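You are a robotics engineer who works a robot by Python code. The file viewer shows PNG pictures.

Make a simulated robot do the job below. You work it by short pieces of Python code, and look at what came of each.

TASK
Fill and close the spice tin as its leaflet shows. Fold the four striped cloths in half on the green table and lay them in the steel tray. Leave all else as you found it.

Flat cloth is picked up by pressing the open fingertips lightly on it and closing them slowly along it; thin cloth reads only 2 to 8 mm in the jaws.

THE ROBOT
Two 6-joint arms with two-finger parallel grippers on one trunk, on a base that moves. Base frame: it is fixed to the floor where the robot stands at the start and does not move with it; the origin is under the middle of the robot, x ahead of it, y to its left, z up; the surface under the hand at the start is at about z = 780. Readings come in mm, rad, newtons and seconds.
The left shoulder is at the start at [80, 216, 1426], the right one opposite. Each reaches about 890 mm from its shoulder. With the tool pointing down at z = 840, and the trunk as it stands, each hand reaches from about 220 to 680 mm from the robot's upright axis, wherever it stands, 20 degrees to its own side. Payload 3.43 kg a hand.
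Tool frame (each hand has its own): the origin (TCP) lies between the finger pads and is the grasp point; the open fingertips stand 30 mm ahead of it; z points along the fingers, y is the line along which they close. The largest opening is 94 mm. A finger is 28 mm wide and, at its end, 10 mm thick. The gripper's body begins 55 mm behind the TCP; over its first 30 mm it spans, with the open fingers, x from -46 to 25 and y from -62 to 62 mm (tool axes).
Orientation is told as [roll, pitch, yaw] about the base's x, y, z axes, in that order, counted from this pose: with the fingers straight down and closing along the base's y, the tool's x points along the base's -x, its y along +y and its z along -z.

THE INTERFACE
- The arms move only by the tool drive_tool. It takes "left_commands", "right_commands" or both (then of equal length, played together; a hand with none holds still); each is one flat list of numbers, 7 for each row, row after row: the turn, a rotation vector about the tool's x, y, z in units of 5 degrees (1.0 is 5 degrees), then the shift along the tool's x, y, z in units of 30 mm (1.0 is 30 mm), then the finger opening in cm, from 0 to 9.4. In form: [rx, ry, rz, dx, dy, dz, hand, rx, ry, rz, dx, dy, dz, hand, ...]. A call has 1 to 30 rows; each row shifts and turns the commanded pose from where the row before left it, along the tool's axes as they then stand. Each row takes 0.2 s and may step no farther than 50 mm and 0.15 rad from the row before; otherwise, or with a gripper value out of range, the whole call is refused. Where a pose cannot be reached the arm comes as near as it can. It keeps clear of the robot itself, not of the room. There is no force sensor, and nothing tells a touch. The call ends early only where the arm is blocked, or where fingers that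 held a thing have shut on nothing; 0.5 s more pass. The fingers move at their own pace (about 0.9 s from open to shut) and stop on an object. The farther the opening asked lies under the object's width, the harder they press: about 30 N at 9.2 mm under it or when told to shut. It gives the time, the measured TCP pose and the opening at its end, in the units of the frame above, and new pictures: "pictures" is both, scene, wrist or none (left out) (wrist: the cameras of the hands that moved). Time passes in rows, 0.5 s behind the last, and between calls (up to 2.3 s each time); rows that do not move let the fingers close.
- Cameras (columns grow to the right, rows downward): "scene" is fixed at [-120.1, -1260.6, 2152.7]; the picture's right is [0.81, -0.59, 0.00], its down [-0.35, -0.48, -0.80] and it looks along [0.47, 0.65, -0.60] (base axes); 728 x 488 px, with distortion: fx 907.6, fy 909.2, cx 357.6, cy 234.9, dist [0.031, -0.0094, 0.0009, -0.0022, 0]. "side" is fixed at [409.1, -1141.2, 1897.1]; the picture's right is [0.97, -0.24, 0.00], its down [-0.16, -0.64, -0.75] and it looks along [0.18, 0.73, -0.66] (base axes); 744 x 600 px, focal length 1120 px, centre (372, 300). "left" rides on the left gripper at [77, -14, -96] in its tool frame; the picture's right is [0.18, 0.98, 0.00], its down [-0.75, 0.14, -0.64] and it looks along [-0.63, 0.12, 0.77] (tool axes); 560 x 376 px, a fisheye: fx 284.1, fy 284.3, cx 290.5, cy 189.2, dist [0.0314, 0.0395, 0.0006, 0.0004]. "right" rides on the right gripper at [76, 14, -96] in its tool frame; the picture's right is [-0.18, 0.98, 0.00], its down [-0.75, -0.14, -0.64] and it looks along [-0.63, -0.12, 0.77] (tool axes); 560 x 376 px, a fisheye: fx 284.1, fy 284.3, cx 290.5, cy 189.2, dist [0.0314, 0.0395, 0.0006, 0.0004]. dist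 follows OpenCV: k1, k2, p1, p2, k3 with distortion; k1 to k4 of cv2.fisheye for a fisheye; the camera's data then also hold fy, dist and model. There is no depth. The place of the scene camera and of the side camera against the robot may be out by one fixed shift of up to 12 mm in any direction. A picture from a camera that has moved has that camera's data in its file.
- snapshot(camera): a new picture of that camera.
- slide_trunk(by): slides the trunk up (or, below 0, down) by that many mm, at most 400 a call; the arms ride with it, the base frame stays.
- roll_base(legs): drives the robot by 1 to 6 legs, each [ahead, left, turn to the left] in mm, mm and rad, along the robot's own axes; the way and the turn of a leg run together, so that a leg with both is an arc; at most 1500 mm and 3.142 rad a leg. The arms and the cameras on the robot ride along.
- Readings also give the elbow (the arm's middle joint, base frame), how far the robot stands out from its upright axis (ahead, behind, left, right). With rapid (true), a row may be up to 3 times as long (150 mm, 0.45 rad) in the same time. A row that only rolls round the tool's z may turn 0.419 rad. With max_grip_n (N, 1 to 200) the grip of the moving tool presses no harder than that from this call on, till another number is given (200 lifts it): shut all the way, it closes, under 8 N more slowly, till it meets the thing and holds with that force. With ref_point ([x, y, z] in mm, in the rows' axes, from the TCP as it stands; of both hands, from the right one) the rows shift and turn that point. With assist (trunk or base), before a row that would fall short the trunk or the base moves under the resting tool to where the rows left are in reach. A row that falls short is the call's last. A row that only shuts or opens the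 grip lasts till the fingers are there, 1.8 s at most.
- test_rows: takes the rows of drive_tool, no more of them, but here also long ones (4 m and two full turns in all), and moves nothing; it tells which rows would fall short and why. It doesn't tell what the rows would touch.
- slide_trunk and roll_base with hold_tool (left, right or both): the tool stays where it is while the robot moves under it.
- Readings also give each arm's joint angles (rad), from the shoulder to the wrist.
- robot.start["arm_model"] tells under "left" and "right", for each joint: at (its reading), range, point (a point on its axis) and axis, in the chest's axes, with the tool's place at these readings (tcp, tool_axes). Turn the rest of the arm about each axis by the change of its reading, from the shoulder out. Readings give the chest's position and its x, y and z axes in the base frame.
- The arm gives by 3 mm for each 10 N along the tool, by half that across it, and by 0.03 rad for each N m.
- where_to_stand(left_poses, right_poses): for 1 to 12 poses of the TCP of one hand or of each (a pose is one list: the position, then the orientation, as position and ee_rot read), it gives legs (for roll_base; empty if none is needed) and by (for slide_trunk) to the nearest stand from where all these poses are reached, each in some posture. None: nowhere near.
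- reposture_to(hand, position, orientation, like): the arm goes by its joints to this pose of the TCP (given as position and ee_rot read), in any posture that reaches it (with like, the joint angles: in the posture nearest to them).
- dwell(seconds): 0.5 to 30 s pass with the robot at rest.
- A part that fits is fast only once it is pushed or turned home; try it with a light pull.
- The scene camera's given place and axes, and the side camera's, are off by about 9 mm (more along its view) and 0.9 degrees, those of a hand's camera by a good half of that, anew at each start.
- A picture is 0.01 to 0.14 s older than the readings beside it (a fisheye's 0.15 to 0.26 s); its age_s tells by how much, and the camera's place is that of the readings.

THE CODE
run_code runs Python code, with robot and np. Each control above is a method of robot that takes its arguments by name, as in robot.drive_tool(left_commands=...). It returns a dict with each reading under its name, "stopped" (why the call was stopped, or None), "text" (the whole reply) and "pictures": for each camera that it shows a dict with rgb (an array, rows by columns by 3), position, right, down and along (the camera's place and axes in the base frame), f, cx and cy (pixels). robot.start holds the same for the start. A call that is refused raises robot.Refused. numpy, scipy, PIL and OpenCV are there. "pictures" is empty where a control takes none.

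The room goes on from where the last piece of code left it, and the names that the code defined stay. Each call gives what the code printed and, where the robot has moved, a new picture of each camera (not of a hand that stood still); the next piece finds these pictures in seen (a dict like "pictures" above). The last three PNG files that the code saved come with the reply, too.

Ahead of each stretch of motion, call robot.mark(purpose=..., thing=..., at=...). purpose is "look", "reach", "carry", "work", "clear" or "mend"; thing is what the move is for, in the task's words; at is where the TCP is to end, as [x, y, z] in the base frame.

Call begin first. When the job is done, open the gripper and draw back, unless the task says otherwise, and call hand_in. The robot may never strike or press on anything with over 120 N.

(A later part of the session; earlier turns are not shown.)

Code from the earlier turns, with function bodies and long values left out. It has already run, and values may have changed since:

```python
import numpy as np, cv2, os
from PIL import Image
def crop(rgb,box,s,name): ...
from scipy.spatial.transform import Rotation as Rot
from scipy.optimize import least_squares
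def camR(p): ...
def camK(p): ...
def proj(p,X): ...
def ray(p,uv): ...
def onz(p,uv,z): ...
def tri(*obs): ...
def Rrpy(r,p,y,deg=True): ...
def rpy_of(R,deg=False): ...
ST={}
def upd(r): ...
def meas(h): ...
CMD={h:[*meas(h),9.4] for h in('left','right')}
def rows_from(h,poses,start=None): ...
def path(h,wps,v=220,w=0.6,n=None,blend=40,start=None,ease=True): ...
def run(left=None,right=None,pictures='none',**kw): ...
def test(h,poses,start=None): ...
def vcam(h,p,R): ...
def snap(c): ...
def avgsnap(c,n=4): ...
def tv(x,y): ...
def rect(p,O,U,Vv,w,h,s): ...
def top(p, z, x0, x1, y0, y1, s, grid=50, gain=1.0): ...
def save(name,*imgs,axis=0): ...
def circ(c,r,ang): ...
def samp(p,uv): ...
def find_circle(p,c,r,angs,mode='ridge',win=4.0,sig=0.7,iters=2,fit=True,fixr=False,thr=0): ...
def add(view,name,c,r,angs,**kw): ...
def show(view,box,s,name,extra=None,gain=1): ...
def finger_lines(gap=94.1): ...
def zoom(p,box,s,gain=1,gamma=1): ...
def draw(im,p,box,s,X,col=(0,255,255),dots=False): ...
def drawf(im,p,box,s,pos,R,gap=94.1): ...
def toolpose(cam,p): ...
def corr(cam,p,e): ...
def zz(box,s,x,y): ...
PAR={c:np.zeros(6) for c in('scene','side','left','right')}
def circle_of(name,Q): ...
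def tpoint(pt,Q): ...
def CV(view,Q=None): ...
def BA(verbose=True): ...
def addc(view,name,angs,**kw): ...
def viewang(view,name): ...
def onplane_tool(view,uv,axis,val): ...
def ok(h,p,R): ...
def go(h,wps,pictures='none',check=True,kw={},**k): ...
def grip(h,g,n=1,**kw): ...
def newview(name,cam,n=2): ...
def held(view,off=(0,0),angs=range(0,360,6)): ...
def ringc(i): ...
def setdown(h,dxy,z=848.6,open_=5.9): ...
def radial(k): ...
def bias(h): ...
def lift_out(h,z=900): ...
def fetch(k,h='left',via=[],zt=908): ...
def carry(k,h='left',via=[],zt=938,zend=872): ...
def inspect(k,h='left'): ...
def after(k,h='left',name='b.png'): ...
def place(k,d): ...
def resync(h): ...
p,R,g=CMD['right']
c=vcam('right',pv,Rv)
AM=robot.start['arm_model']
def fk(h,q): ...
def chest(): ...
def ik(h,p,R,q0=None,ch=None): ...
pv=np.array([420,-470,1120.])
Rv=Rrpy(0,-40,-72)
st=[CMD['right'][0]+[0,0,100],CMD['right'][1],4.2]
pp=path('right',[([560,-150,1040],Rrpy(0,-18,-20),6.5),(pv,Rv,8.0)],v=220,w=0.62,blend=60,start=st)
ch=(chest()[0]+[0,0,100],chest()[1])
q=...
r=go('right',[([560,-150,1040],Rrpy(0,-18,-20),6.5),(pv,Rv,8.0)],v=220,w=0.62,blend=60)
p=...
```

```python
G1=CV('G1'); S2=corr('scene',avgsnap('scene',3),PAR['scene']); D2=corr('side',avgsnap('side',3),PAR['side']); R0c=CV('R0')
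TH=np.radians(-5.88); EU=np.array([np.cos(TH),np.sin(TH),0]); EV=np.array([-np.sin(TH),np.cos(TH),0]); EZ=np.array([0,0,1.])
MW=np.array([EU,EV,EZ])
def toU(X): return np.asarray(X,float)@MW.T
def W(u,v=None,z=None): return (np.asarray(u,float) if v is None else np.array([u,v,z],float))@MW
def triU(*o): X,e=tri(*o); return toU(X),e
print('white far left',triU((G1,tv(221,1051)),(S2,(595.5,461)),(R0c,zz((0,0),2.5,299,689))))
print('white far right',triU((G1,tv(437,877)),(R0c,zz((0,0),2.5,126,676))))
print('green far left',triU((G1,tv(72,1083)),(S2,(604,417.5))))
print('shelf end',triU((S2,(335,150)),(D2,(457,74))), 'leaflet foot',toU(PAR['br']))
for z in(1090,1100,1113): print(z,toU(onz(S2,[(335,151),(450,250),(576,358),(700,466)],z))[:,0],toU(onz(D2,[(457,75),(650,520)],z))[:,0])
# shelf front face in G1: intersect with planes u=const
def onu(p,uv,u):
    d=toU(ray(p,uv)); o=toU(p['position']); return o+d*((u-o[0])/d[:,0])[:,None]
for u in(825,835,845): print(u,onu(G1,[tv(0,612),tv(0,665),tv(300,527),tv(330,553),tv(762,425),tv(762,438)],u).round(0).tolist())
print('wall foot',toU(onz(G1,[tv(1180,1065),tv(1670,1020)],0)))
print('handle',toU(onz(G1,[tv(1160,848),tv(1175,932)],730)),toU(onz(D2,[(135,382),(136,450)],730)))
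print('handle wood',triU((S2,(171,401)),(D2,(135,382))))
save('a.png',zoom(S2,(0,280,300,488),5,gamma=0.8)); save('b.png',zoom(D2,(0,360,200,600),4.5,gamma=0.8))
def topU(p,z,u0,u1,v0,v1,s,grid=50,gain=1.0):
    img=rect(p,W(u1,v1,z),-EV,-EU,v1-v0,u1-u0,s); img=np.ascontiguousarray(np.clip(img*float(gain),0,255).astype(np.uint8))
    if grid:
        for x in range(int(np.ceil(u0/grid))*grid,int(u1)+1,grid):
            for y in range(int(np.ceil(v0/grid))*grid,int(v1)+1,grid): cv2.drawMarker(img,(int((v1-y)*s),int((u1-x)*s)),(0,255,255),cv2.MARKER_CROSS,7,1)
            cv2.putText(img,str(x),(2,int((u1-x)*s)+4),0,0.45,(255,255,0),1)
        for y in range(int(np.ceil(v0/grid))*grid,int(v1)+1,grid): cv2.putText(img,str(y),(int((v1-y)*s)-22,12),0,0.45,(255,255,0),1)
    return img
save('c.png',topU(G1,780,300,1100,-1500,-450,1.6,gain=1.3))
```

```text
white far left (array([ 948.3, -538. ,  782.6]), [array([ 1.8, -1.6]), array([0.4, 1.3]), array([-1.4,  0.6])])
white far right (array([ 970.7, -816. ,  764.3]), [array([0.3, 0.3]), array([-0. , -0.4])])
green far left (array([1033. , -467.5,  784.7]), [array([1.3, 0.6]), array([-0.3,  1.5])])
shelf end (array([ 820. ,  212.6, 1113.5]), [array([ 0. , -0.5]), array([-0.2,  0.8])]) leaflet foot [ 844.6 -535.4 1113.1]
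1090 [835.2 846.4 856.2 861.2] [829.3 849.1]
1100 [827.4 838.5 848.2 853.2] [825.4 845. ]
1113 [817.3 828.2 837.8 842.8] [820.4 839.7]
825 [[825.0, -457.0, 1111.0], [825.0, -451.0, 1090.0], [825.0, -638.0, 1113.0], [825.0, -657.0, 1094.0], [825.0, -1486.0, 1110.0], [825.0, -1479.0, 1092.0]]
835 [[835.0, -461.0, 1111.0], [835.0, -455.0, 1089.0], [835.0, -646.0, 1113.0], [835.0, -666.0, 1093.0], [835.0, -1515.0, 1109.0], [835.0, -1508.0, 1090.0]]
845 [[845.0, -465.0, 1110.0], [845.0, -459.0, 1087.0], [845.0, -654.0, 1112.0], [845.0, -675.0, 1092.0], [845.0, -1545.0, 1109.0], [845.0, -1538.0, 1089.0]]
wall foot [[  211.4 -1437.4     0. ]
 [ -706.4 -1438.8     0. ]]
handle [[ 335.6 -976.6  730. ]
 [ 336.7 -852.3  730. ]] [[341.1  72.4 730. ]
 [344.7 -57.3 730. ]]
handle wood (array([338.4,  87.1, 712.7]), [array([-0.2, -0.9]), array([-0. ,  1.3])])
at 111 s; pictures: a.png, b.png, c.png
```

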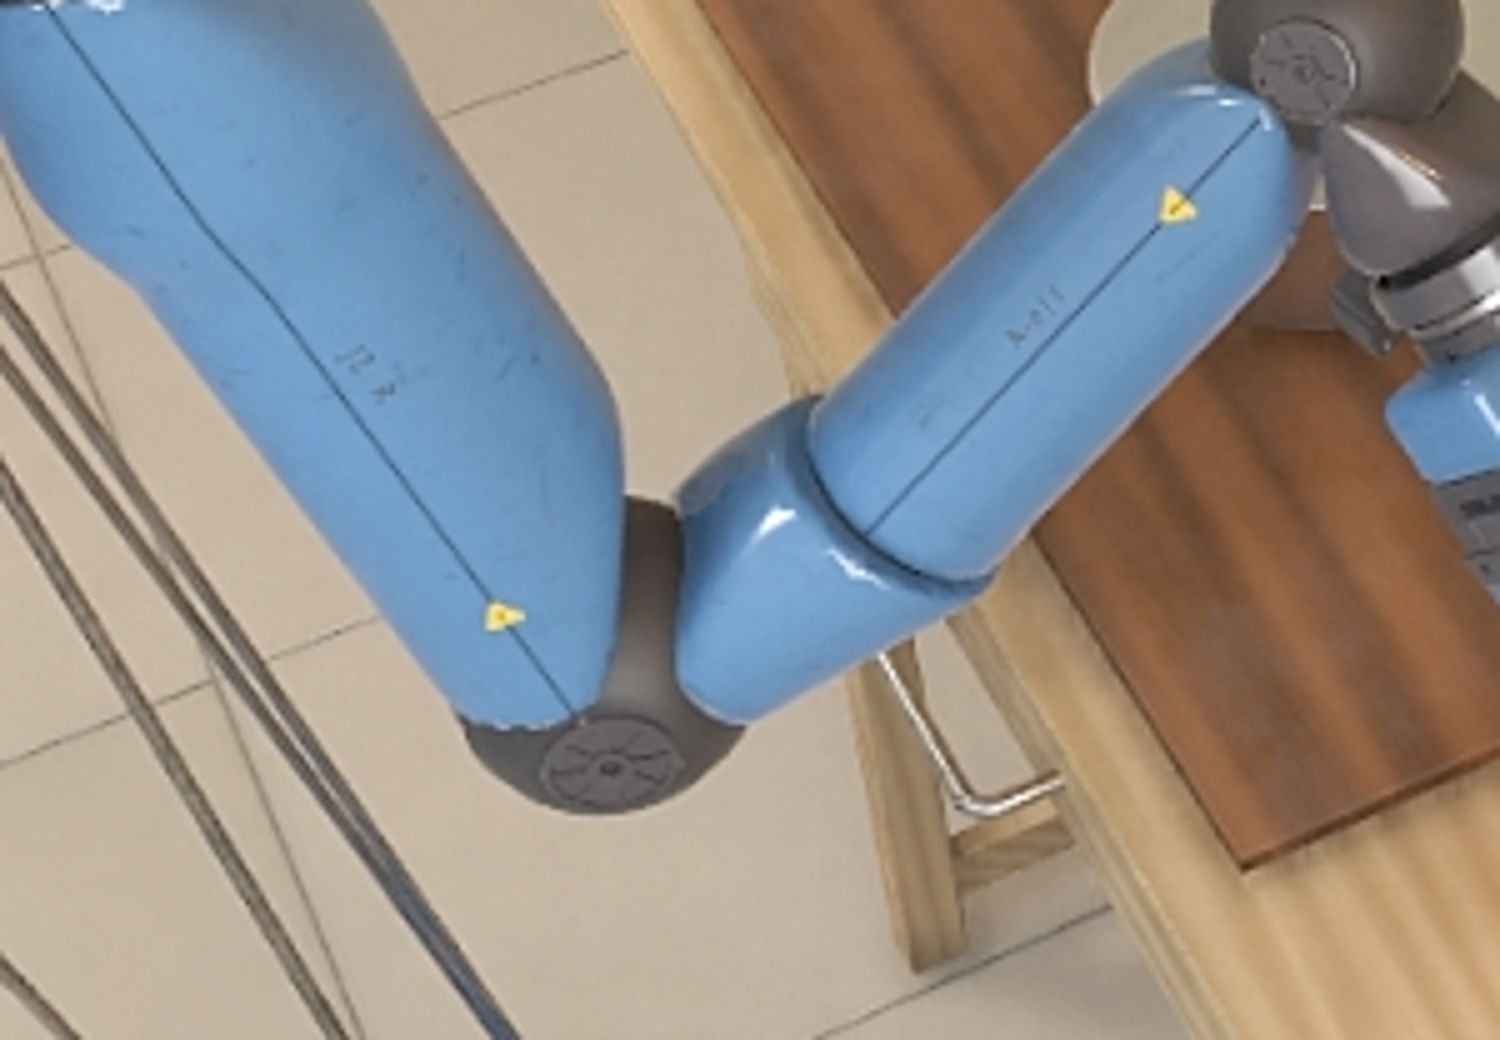

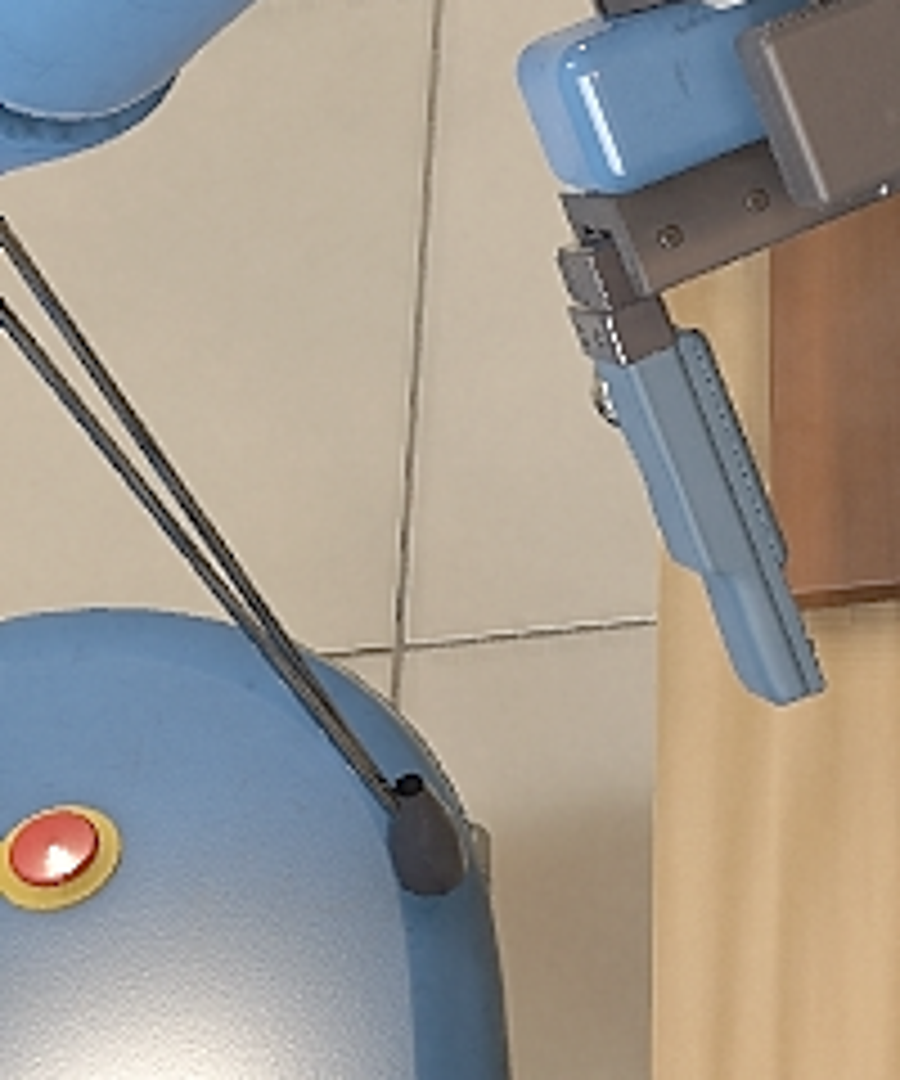

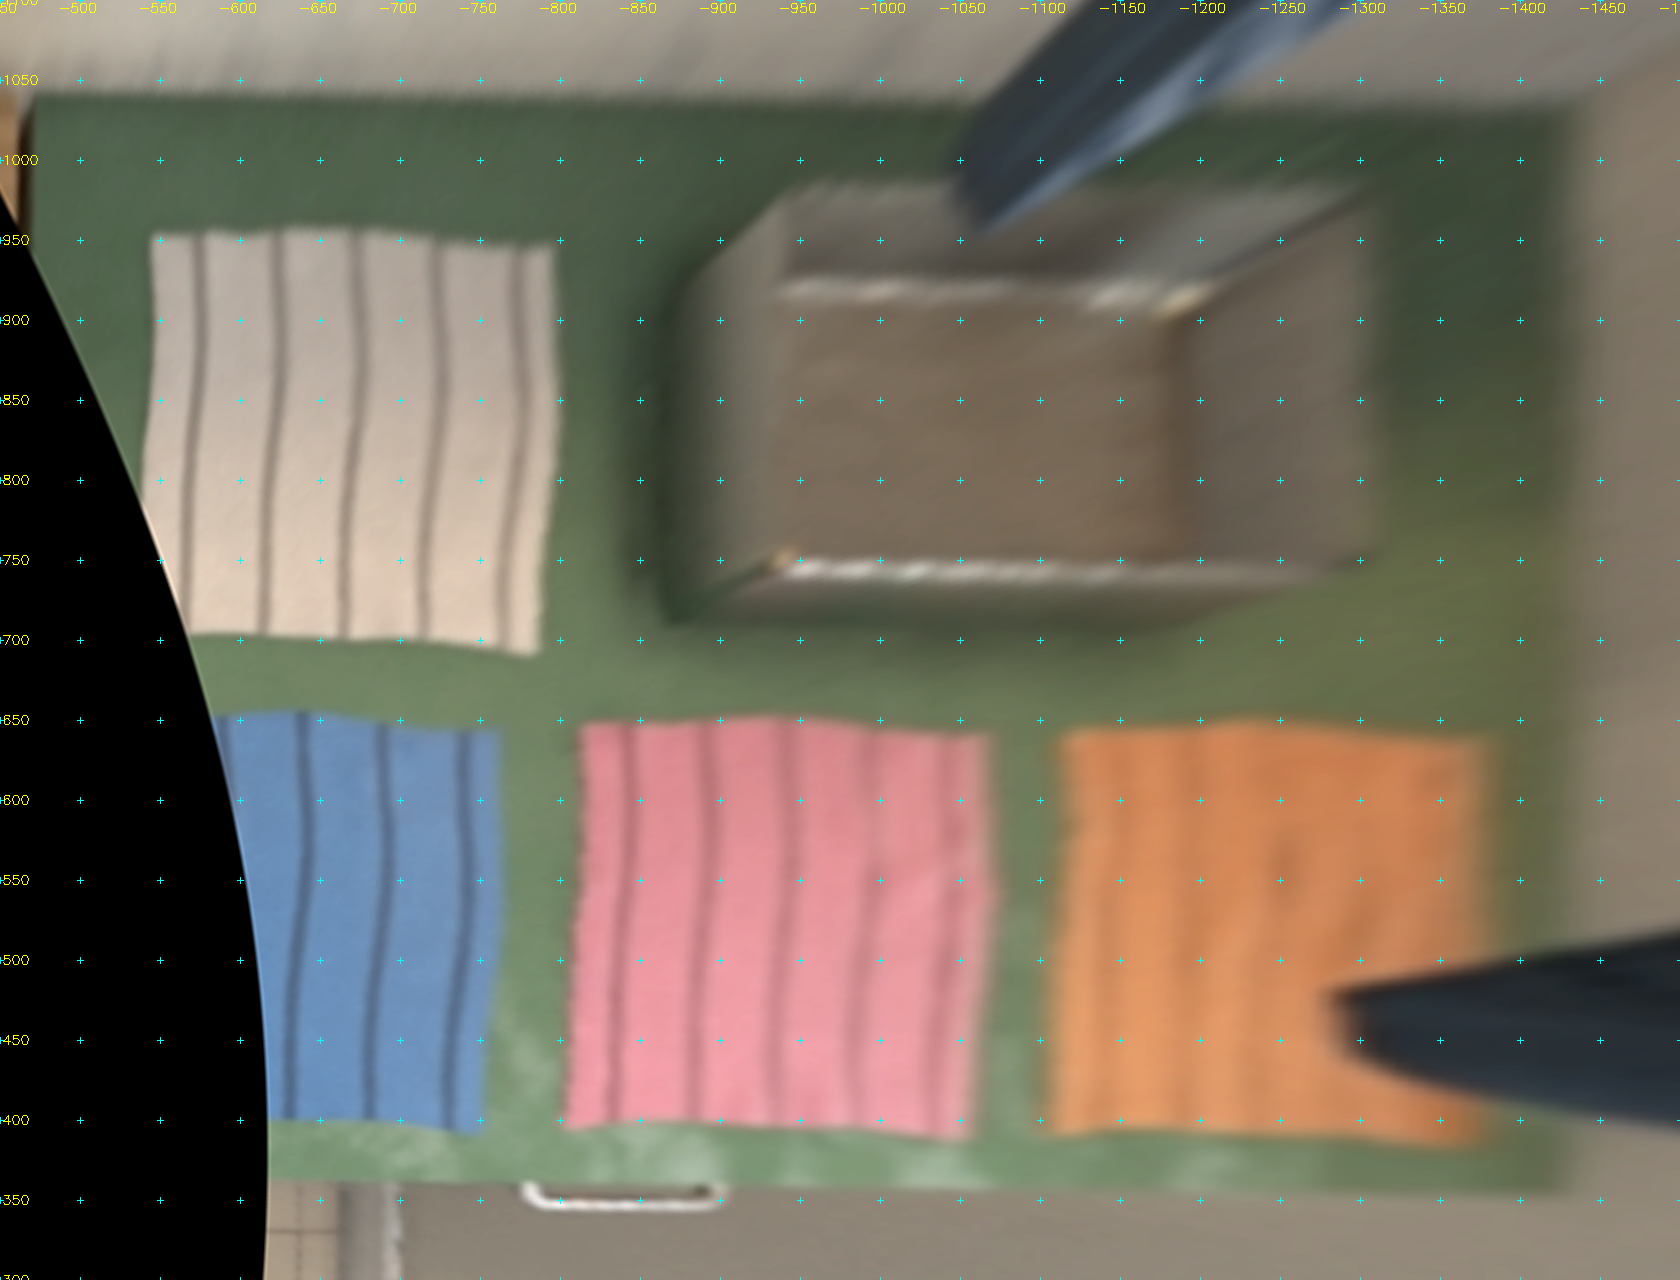

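```python
def ony(p,uv,y):
    d=ray(p,uv); o=p['position']; return o+d*((y-o[1])/d[:,1])[:,None]
print(ony(D2,[(88,536),(40,470),(0,417),(108,555),(112,600)],0))
print(ony(S2,[(100,487),(50,411),(0,342)],0))
for y in(-20,0,20): print(y,ony(D2,[(0,408),(0,427)],y).tolist())
print(robot.where_to_stand(left_poses=[[*W(830,-580,812),0,0,-1.67],[*W(520,-545,812),0,0,-1.67]],right_poses=[[*W(830,-755,812),0,0,1.47],[*W(520,-725,812),0,0,1.47]])['text'])
```

```text
[[232.5   0.  450.3]
 [191.7   0.  621.6]
 [161.    0.  743.4]
 [254.6   0.  393. ]
 [242.7   0.  270.7]]
[[ 149.     0.   631.6]
 [  99.9    0.   889.3]
 [  56.4    0.  1087.8]]
-20 [[168.89726870367932, -20.0, 780.5228075260277], [161.27998285868134, -20.0, 744.512796242585]]
0 [[164.66985789885305, 0.0, 760.6473255257704], [156.9162177972006, 0.0, 723.9927121595665]]
20 [[160.4424470940268, 20.0, 740.7718435255133], [152.5524527357198, 20.0, 703.4726280765481]]
legs: None
by: None
at 111 s; pictures: scene, side
```

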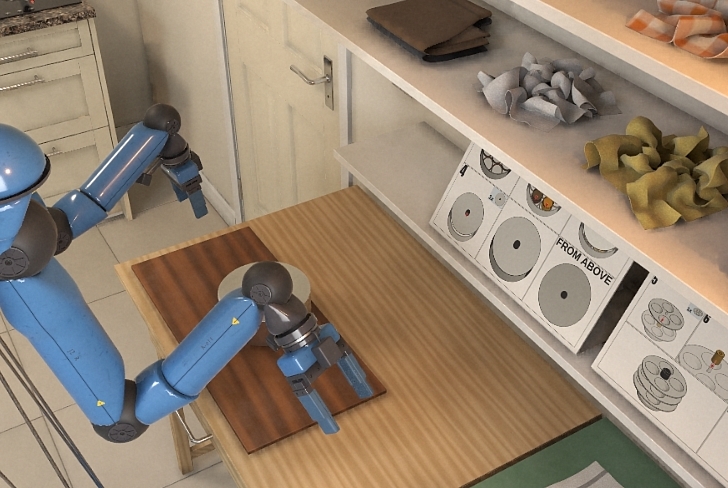

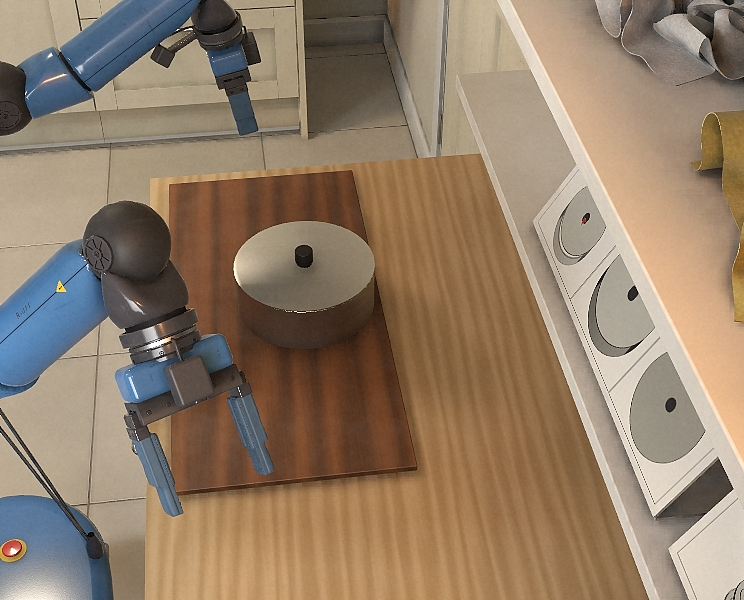

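```python
RZ=Rot.from_euler('z',TH).as_matrix()
def Rt(tilt,yaw): # yaw about own axis, then lean the fingers forward by tilt, in the room frame
    return RZ@Rot.from_euler('y',-tilt,degrees=True).as_matrix()@Rrpy(0,0,yaw)
HY={'left':-90,'right':90}
def tip(h,u,v,z,tilt=0,yaw=None):
    R=Rt(tilt,HY[h] if yaw is None else yaw); return W(u,v,z)-30*R[:,2],R
def chU(u,v,z,head=0): return W(u,v,z),RZ@Rot.from_euler('z',head,degrees=True).as_matrix()
Q0={'left':[0,.3,0,1.5,0,-1.8,-1.5],'right':[0,.3,0,1.5,0,-1.8,-1.5]}
for hh in Q0:
    for s in(1,-1):
        q=list(Q0[hh]); q[6]*=s; qq,e,_=ik(hh,*tip(hh,520,0+(216 if hh=='left' else -216),781),q,chU(0,0,1340))
        if e<0.5: Q0[hh]=qq
print(Q0)
HV=dict(blue=(-540,-730),pink=(-840,-1030),orange=(-1140,-1305),white=(-572,-762),tray=(-936,-1126))
def poses(k):
    if k=='tray': return [(700,935,35),(885,925,45),(885,885,45),(781,790,30)]
    u0=680 if k=='white' else 522
    return [(u0,781,0),(u0+60,890,20),(u0-45,790,35),(u0-70,850,20),(u0-65,781,0)]
def evalst(u,v,z,verbose=False):
    worst=[];ch=chU(u,v,z)
    for k,vs in HV.items():
        for hh,vv in zip(('left','right'),vs):
            q=Q0[hh]
            for uu,zz_,tl in poses(k):
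                q,e,pts=ik(hh,*tip(hh,uu,vv,zz_,tl),q,ch); rg=np.array(AM[hh]['range'])
                m=np.minimum(q-rg[:,0],rg[:,1]-q); m[2]=9
                el=toU(pts[3])
                worst.append((round(e,1),round(m.min(),2),k,hh,(uu,zz_,tl),el.round(0).tolist(),np.round(q,2).tolist()))
    if verbose:
        for w_ in worst: print(w_)
    return sorted(worst,key=lambda t:(-t[0],t[1]))[:2]
for u,v,z in((110,-900,1280),(110,-900,1330),(110,-930,1300),(50,-900,1260)): print((u,v,z),evalst(u,v,z))
```

```text
{'left': array([ 0. ,  0.2,  0. ,  1.5,  0. , -1.7, -1.6]), 'right': array([ 0. ,  0.2,  0. ,  1.5, -0. , -1.7, -1.6])}
(110, -900, 1280) [(np.float64(0.0), np.float64(0.0), 'blue', 'left', (457, 781, 0), [190.0, -684.0, 916.0], [0.5, -0.1, 0.0, 2.11, -0.0, -2.01, -2.07]), (np.float64(0.0), np.float64(0.0), 'pink', 'left', (457, 781, 0), [195.0, -687.0, 916.0], [-0.53, -0.09, 0.0, 2.09, 0.0, -2.01, -1.04])]
(110, -900, 1330) [(np.float64(0.0), np.float64(0.16), 'blue', 'left', (457, 781, 0), [179.0, -690.0, 966.0], [0.5, -0.13, 0.0, 1.98, -0.0, -1.84, -2.07]), (np.float64(0.0), np.float64(0.16), 'pink', 'left', (457, 781, 0), [184.0, -681.0, 966.0], [-0.53, -0.12, 0.0, 1.96, 0.0, -1.84, -1.04])]
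(110, -930, 1300) [(np.float64(0.3), np.float64(0.18), 'white', 'right', (680, 781, 0), [451.0, -941.0, 1149.0], [-0.66, 1.04, 0.0, 0.22, 0.0, -1.26, -0.91]), (np.float64(0.0), np.float64(0.07), 'blue', 'left', (457, 781, 0), [198.0, -709.0, 936.0], [0.58, -0.08, 0.0, 2.02, -0.0, -1.94, -2.15])]
(50, -900, 1260) [(np.float64(10.3), np.float64(0.18), 'white', 'right', (680, 781, 0), [416.0, -931.0, 1131.0], [-0.57, 1.11, 0.0, 0.22, 0.0, -1.29, -1.0]), (np.float64(9.9), np.float64(0.0), 'pink', 'right', (457, 781, 0), [160.0, -1108.0, 897.0], [-0.26, -0.02, 0.0, 2.06, -0.0, -2.01, -1.31])]
at 111 s; pictures: none, as the robot has not moved
```

```python
tl=np.array([412,358,950.]); tr=np.array([412,168,950.])
pr=path('right',[([470,-150,1010],Rrpy(0,-18,10),6.0),(tr,Rrpy(0,0,90),5.0)],v=220,w=0.68,blend=120)
pl=path('left',[(tl,Rrpy(0,0,-90),5.0)],n=len(pr)-4)
pl2=pl+[pl[-1]]*4
print(len(pr),robot.test_rows(left_commands=rows_from('left',pl2),right_commands=rows_from('right',pr))['text'])
print(max(np.linalg.norm(np.array(rows_from('right',pr)).reshape(-1,7)[:,:3],axis=1))*5*np.pi/180)
```

```text
23 every row is in reach
0.134180527941075
at 111 s; pictures: scene, side
```

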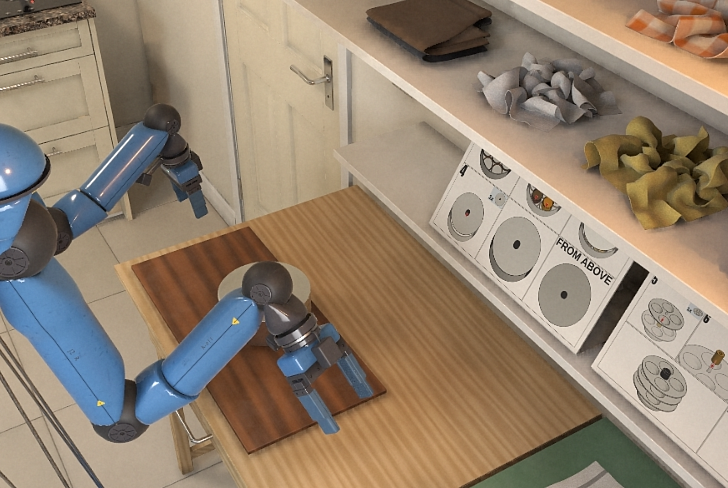

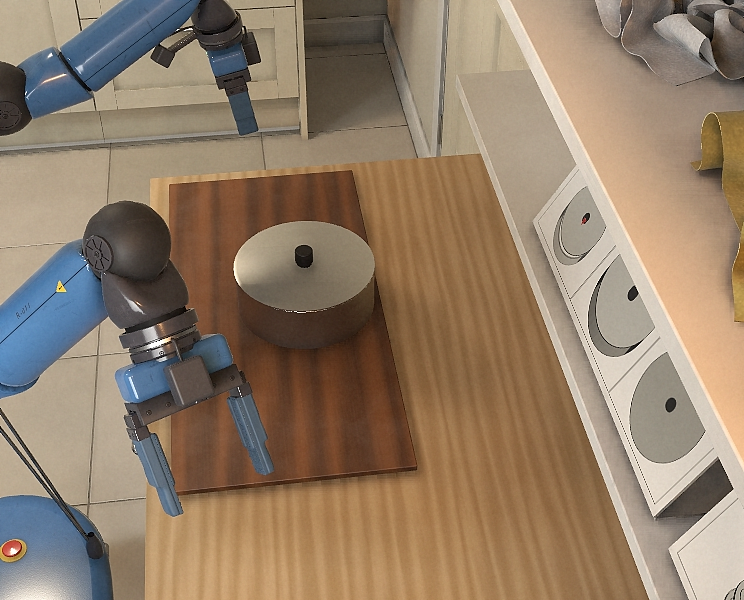

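```python
robot.mark(purpose='reach',thing='blue striped cloth',at=W(522,-635,810).tolist())
run(left=pl2,right=pr)
x0,y0,h0=ST['robot x, y, heading']
def rot2(a): return np.array([[np.cos(a),-np.sin(a)],[np.sin(a),np.cos(a)]])
A_=W(15,-680,0)[:2]; B_=W(108,-900,0)[:2]; dth=TH-0.0
l1=rot2(0.0).T@(A_-[0,0]); l2=rot2(dth/2).T@(B_-A_)
print(l1,l2,dth)
r=robot.roll_base(legs=[[float(l1[0]),float(l1[1]),0.0],[float(l2[0]),float(l2[1]),float(dth)]]); upd(r); print(r['text']); resync('left'); resync('right')
print(toU(ST['chest position']),np.degrees(ST['robot x, y, heading'][2]-TH),toU(meas('left')[0]),toU(meas('right')[0]))
pL=newview('BL','left'); pR=newview('BR','right')
save('a.png',topU(pL,782,340,740,-900,-420,2.2,gain=1.1),topU(pR,782,340,740,-900,-420,2.2,gain=1.2))
```

```text
left t 116.1 at [412.2 358.2 950.5] rpy [  0.2  -0.1 -90.1] gap 50.2 err [0.2 0.2 0.5] rot err 0.27
right t 116.1 at [409.6 166.8 951.7] rpy [ 0.1  0.2 90.3] gap 50.5 err [-2.4 -1.2  1.7] rot err 0.36
[ -54.7 -678. ] [  81.6 -224.5] -0.10262536001726658
time_s: 122.0
left_position: [461.8, -597.9, 950.8]
left_ee_rot: [0.002, -0.004, -1.681]
left_finger_gap: 50.2
left_joint angles: [0.41, 0.049, 0.0, 1.923, 0.007, -1.972, -1.979]
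left_elbow: [168.0, -686.0, 1066.0]
right_position: [439.2, -788.6, 951.4]
right_ee_rot: [0.005, -0.002, 1.466]
right_finger_gap: 50.5
right_joint angles: [-0.857, 0.442, 0.0, 1.379, 0.003, -1.822, -0.716]
right_elbow: [207.0, -1003.0, 1114.0]
trunk travel left (down, up): [-757.0, 83.0]
robot x, y, heading: [13.6, -908.1, -0.105]
stands out: [460.0, 400.0, 460.0, 380.0]
chest position: [14.0, -910.9, 1425.8]
chest axes: [[0.9942, -0.1078, -0.0009], [0.1078, 0.9942, 0.0021], [0.0006, -0.0022, 1.0]]
[ 107.2 -904.7 1425.8] -0.13605684887364367 [ 520.6 -547.4  950.8] [ 517.7 -739.5  951.4]
at 122 s; pictures: scene, right, left, side, a.png
```

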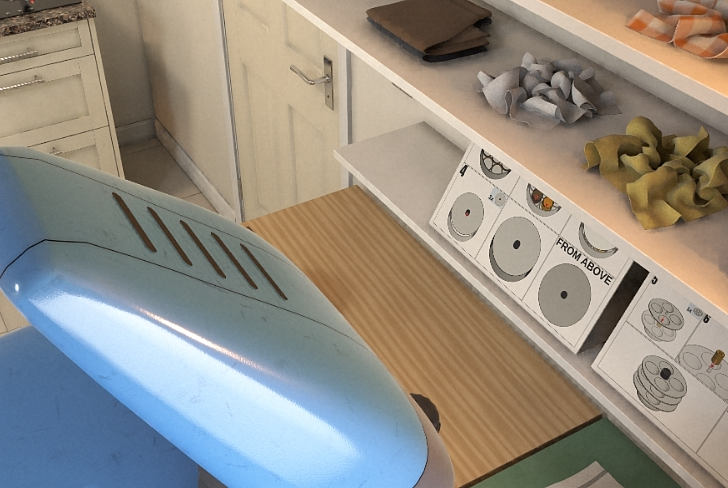

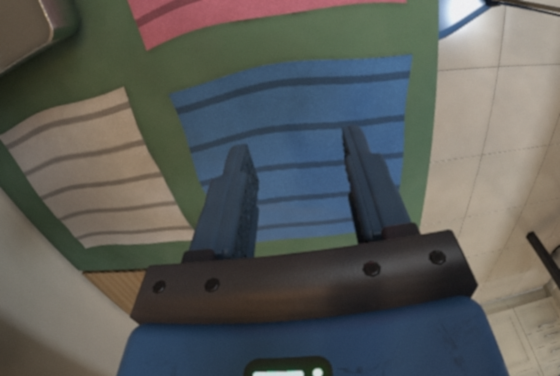

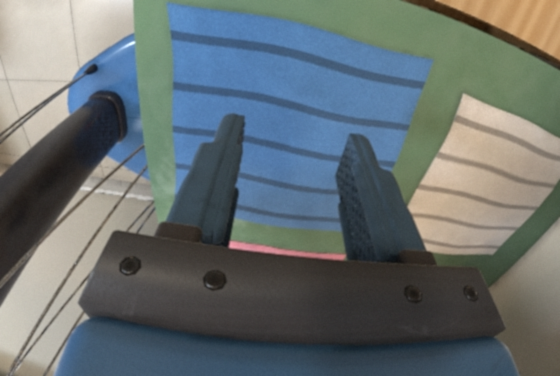

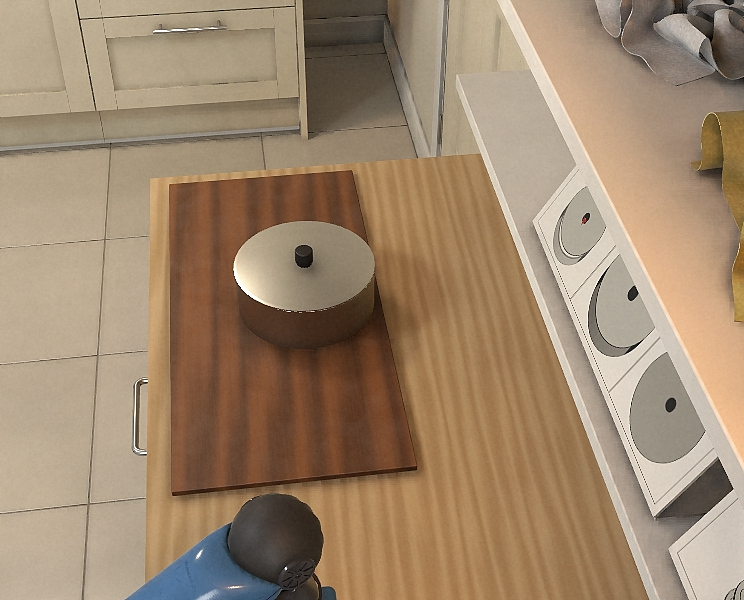

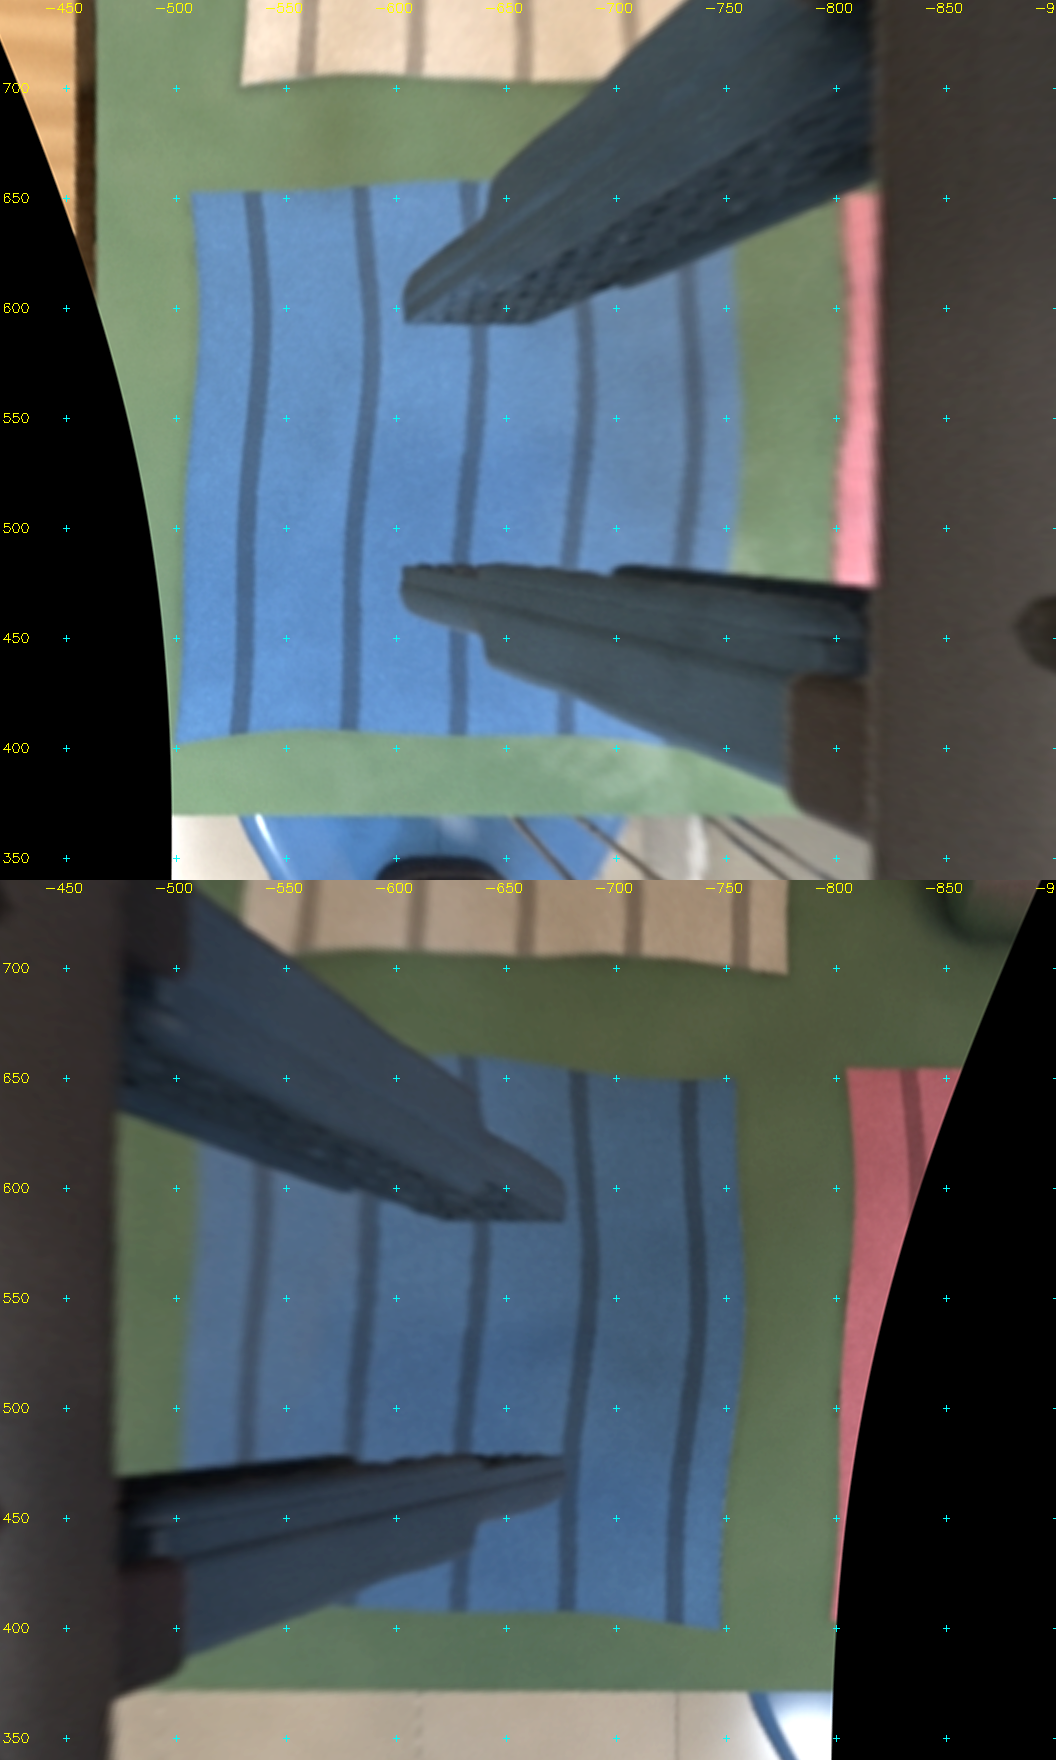

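```python
r=robot.slide_trunk(by=-100); upd(r); resync('left'); resync('right'); print(ST['chest position'],ST['chest axes'])
HH=('left','right')
def both(wl,wr,v=150,w=0.6,blend=25,n=None,ease=True):
    a=path('left',wl,v=v,w=w,blend=blend,n=n,ease=ease); b=path('right',wr,v=v,w=w,blend=blend,n=n,ease=ease); N=max(len(a),len(b))
    return path('left',wl,v=v,w=w,blend=blend,n=N,ease=ease),path('right',wr,v=v,w=w,blend=blend,n=N,ease=ease)
def test2(a,b):
    return robot.test_rows(left_commands=rows_from('left',a[:30]),right_commands=rows_from('right',b[:30]))['text']
def go2(a,b,**kw):
    t=test2(a,b)
    if not t.startswith('every'): print('NOT MOVED',t); return None
    r=run(left=a,right=b,**kw); print('tips',[toU(meas(h)[0]+30*meas(h)[1][:,2]) for h in HH]); return r
def T(h,u,v,z,tilt=0,g=None,yaw=None): return (*tip(h,u,v,z,tilt,yaw),g)
PIN={'left':(530,-538),'right':(525,-729)}
a,b=both(*[[T(h,*PIN[h],791,0,5.0)] for h in HH],v=120)
go2(a,b)
# dry tests of later poses
for k in('blue','tray','pink','orange','white'):
    for ps in poses(k):
        if k=='white': ps=(ps[0]-30,)+ps[1:]
        aa=[[T(h,ps[0],HV[k][i],ps[1],ps[2],1.0)] for i,h in enumerate(HH)]
        t=test2(*aa)
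        if not t.startswith('every'): print(k,ps,t[:260])
```

```text
[12.9, -907.7, 1326.3] [[0.9942, -0.1074, 0.0001], [0.1074, 0.9942, 0.0001], [-0.0001, -0.0001, 1.0]]
left t 124.8 at [ 472.3 -589.3  820.6] rpy [ -0.4  -0.2 -95.7] gap 50.2 err [ 0.2  0.2 -0.4] rot err 0.48
right t 124.8 at [ 448.  -778.6  820.5] rpy [ 0.2  0.  84. ] gap 50.5 err [ 0.4  0.3 -0.5] rot err 0.21
tips [array([ 530. , -537.9,  790.6]), array([ 525.3, -728.6,  790.5])]
blue (477, 790, 35) left hand would fall short: row 1 (row 1: the arm would meet the robot's body; short by 20.0 mm and 0.175 rad; no clear posture reaches the last pose from here; it does with the base -71.0 mm ahead and 71.0 to the left; it does with the tool turned by [0.052, 
blue (452, 850, 20) left hand would fall short: row 1 (row 1: the arm would meet the robot's body; short by 6.0 mm and 0.017 rad; the last pose is in reach with the trunk moved by -50.0 mm; with assist the robot looks for a place from which the rows are in reach)
right hand would
orange (477, 790, 35) left hand would fall short: row 1 (row 1: the arm would meet the robot's body; short by 147.0 mm and 0.14 rad; no clear posture reaches the last pose from here; it does with the base 0.0 mm ahead and -200.0 to the left and the trunk moved by 150.0; with assist
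orange (452, 850, 20) left hand would fall short: row 1 (row 1: the arm would meet the robot's body; short by 120.0 mm and 0.07 rad; no clear posture reaches the last pose from here; it does with the base -200.0 mm ahead and 0.0 to the left and the trunk moved by -150.0; with assis
orange (457, 781, 0) left hand would fall short: row 1 (row 1: the arm would meet the robot's body; short by 29.0 mm and 0.0 rad; no clear posture reaches the last pose from here; it does with the base 0.0 mm ahead and -200.0 to the left and the trunk moved by 150.0; with assist t
at 125 s; pictures: scene, right, left, side
```

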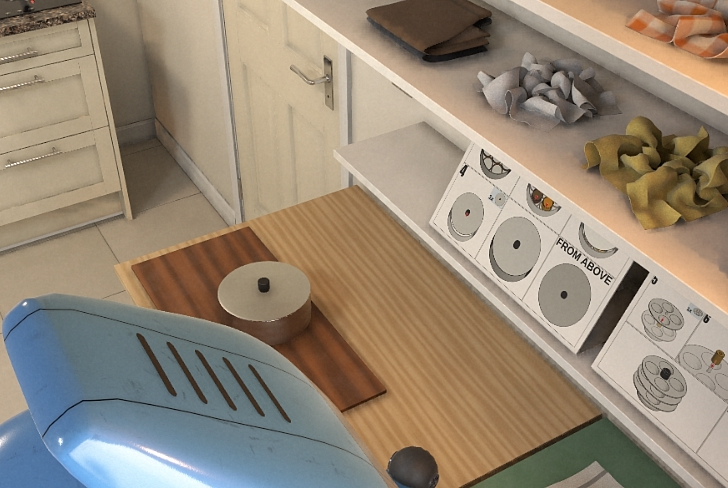

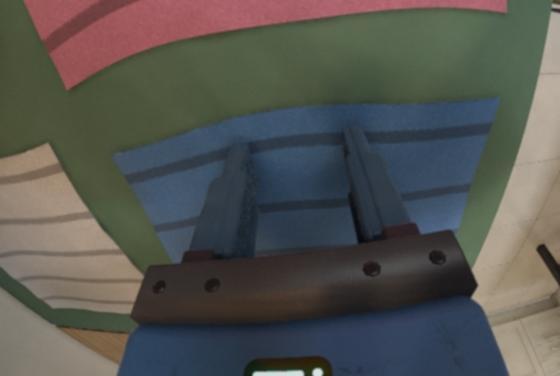

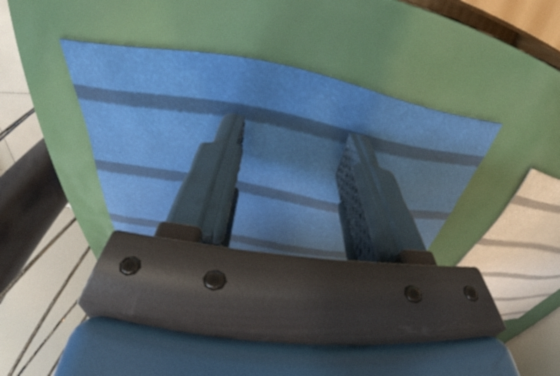

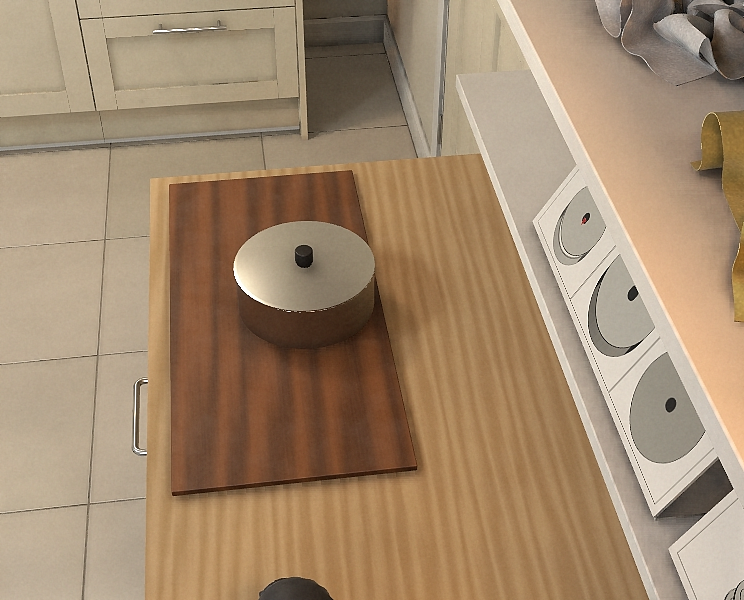

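```python
def rowsz(zs,g,tilt=0): return [[T(h,*PIN[h],z,tilt,g) for z in zs] for h in HH]
robot.mark(purpose='work',thing='blue striped cloth',at=W(528,-634,810).tolist())
go2(*rowsz([786,782.5,780.3],5.0))
```

```text
left t 125.9 at [ 472.  -589.3  811.5] rpy [ -0.1   0.  -95.7] gap 50.2 err [-0.1  0.2  1.2] rot err 0.23
right t 125.9 at [ 448.  -778.9  811.5] rpy [ 0.   0.1 84. ] gap 50.5 err [0.4 0.  1.2] rot err 0.17
tips [array([ 529.8, -537.8,  781.5]), array([ 525.4, -729. ,  781.5])]
at 126 s; pictures: scene, right, left, side
```

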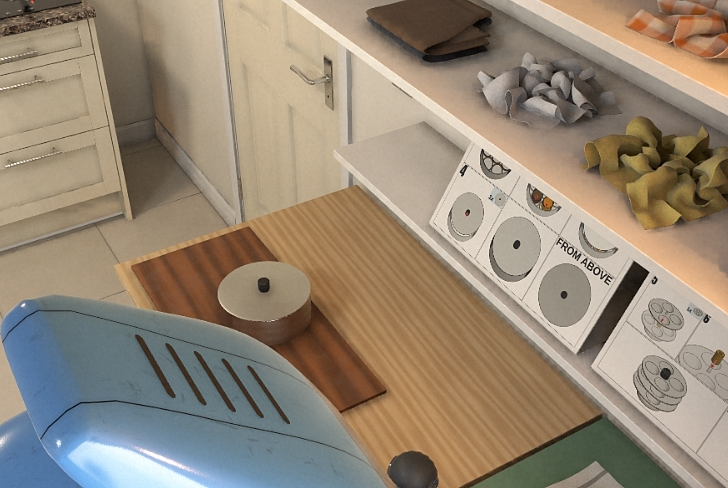

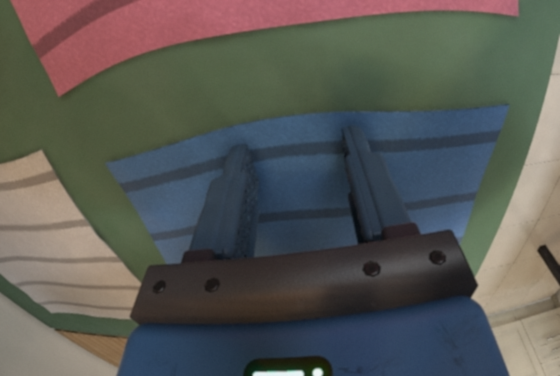

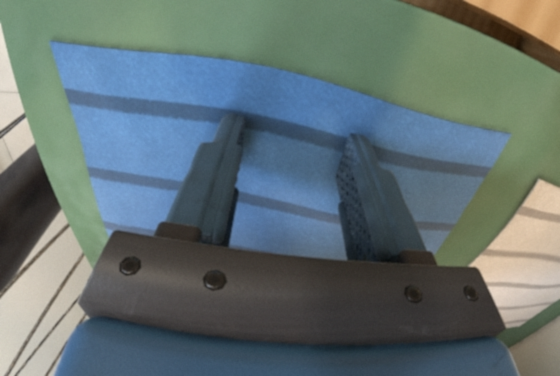

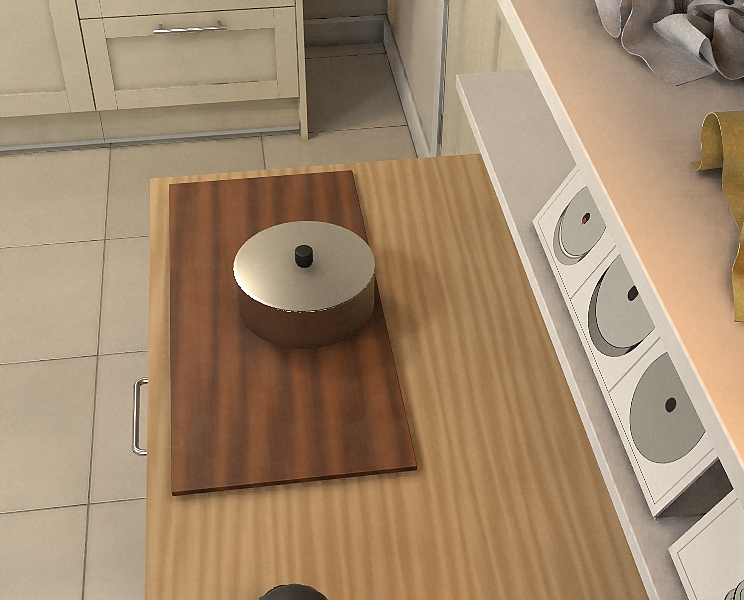

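```python
def closing(g0=5.0,step=0.5):
    gs=list(np.arange(g0-step,0.9,-step))+[0,0,0]
    return [[(CMD[h][0],CMD[h][1],float(g)) for g in gs] for h in HH]
run(left=closing()[0],right=closing()[1],max_grip_n=30)
def views(gamma=0.8,box=(0,0,560,270),s=3,name='a.png'):
    global pL,pR
    pL=corr('left',[snap('left'),avgsnap('left',2)][1],PAR['left']); pR=corr('right',[snap('right'),avgsnap('right',2)][1],PAR['right'])
    save(name,*[zoom(p,box,s,gamma=gamma)[::-1,::-1] for p in(pL,pR)])
views()
```

```text
left t 134.1 at [ 472.3 -589.   811.6] rpy [  0.1  -0.2 -95.7] gap 2.6 err [0.2 0.5 1.3] rot err 0.28
right t 134.1 at [ 448.9 -778.4  811.5] rpy [-0.1  0.1 84. ] gap 3.3 err [1.3 0.5 1.2] rot err 0.20
at 134 s; pictures: scene, right, left, side, a.png
```

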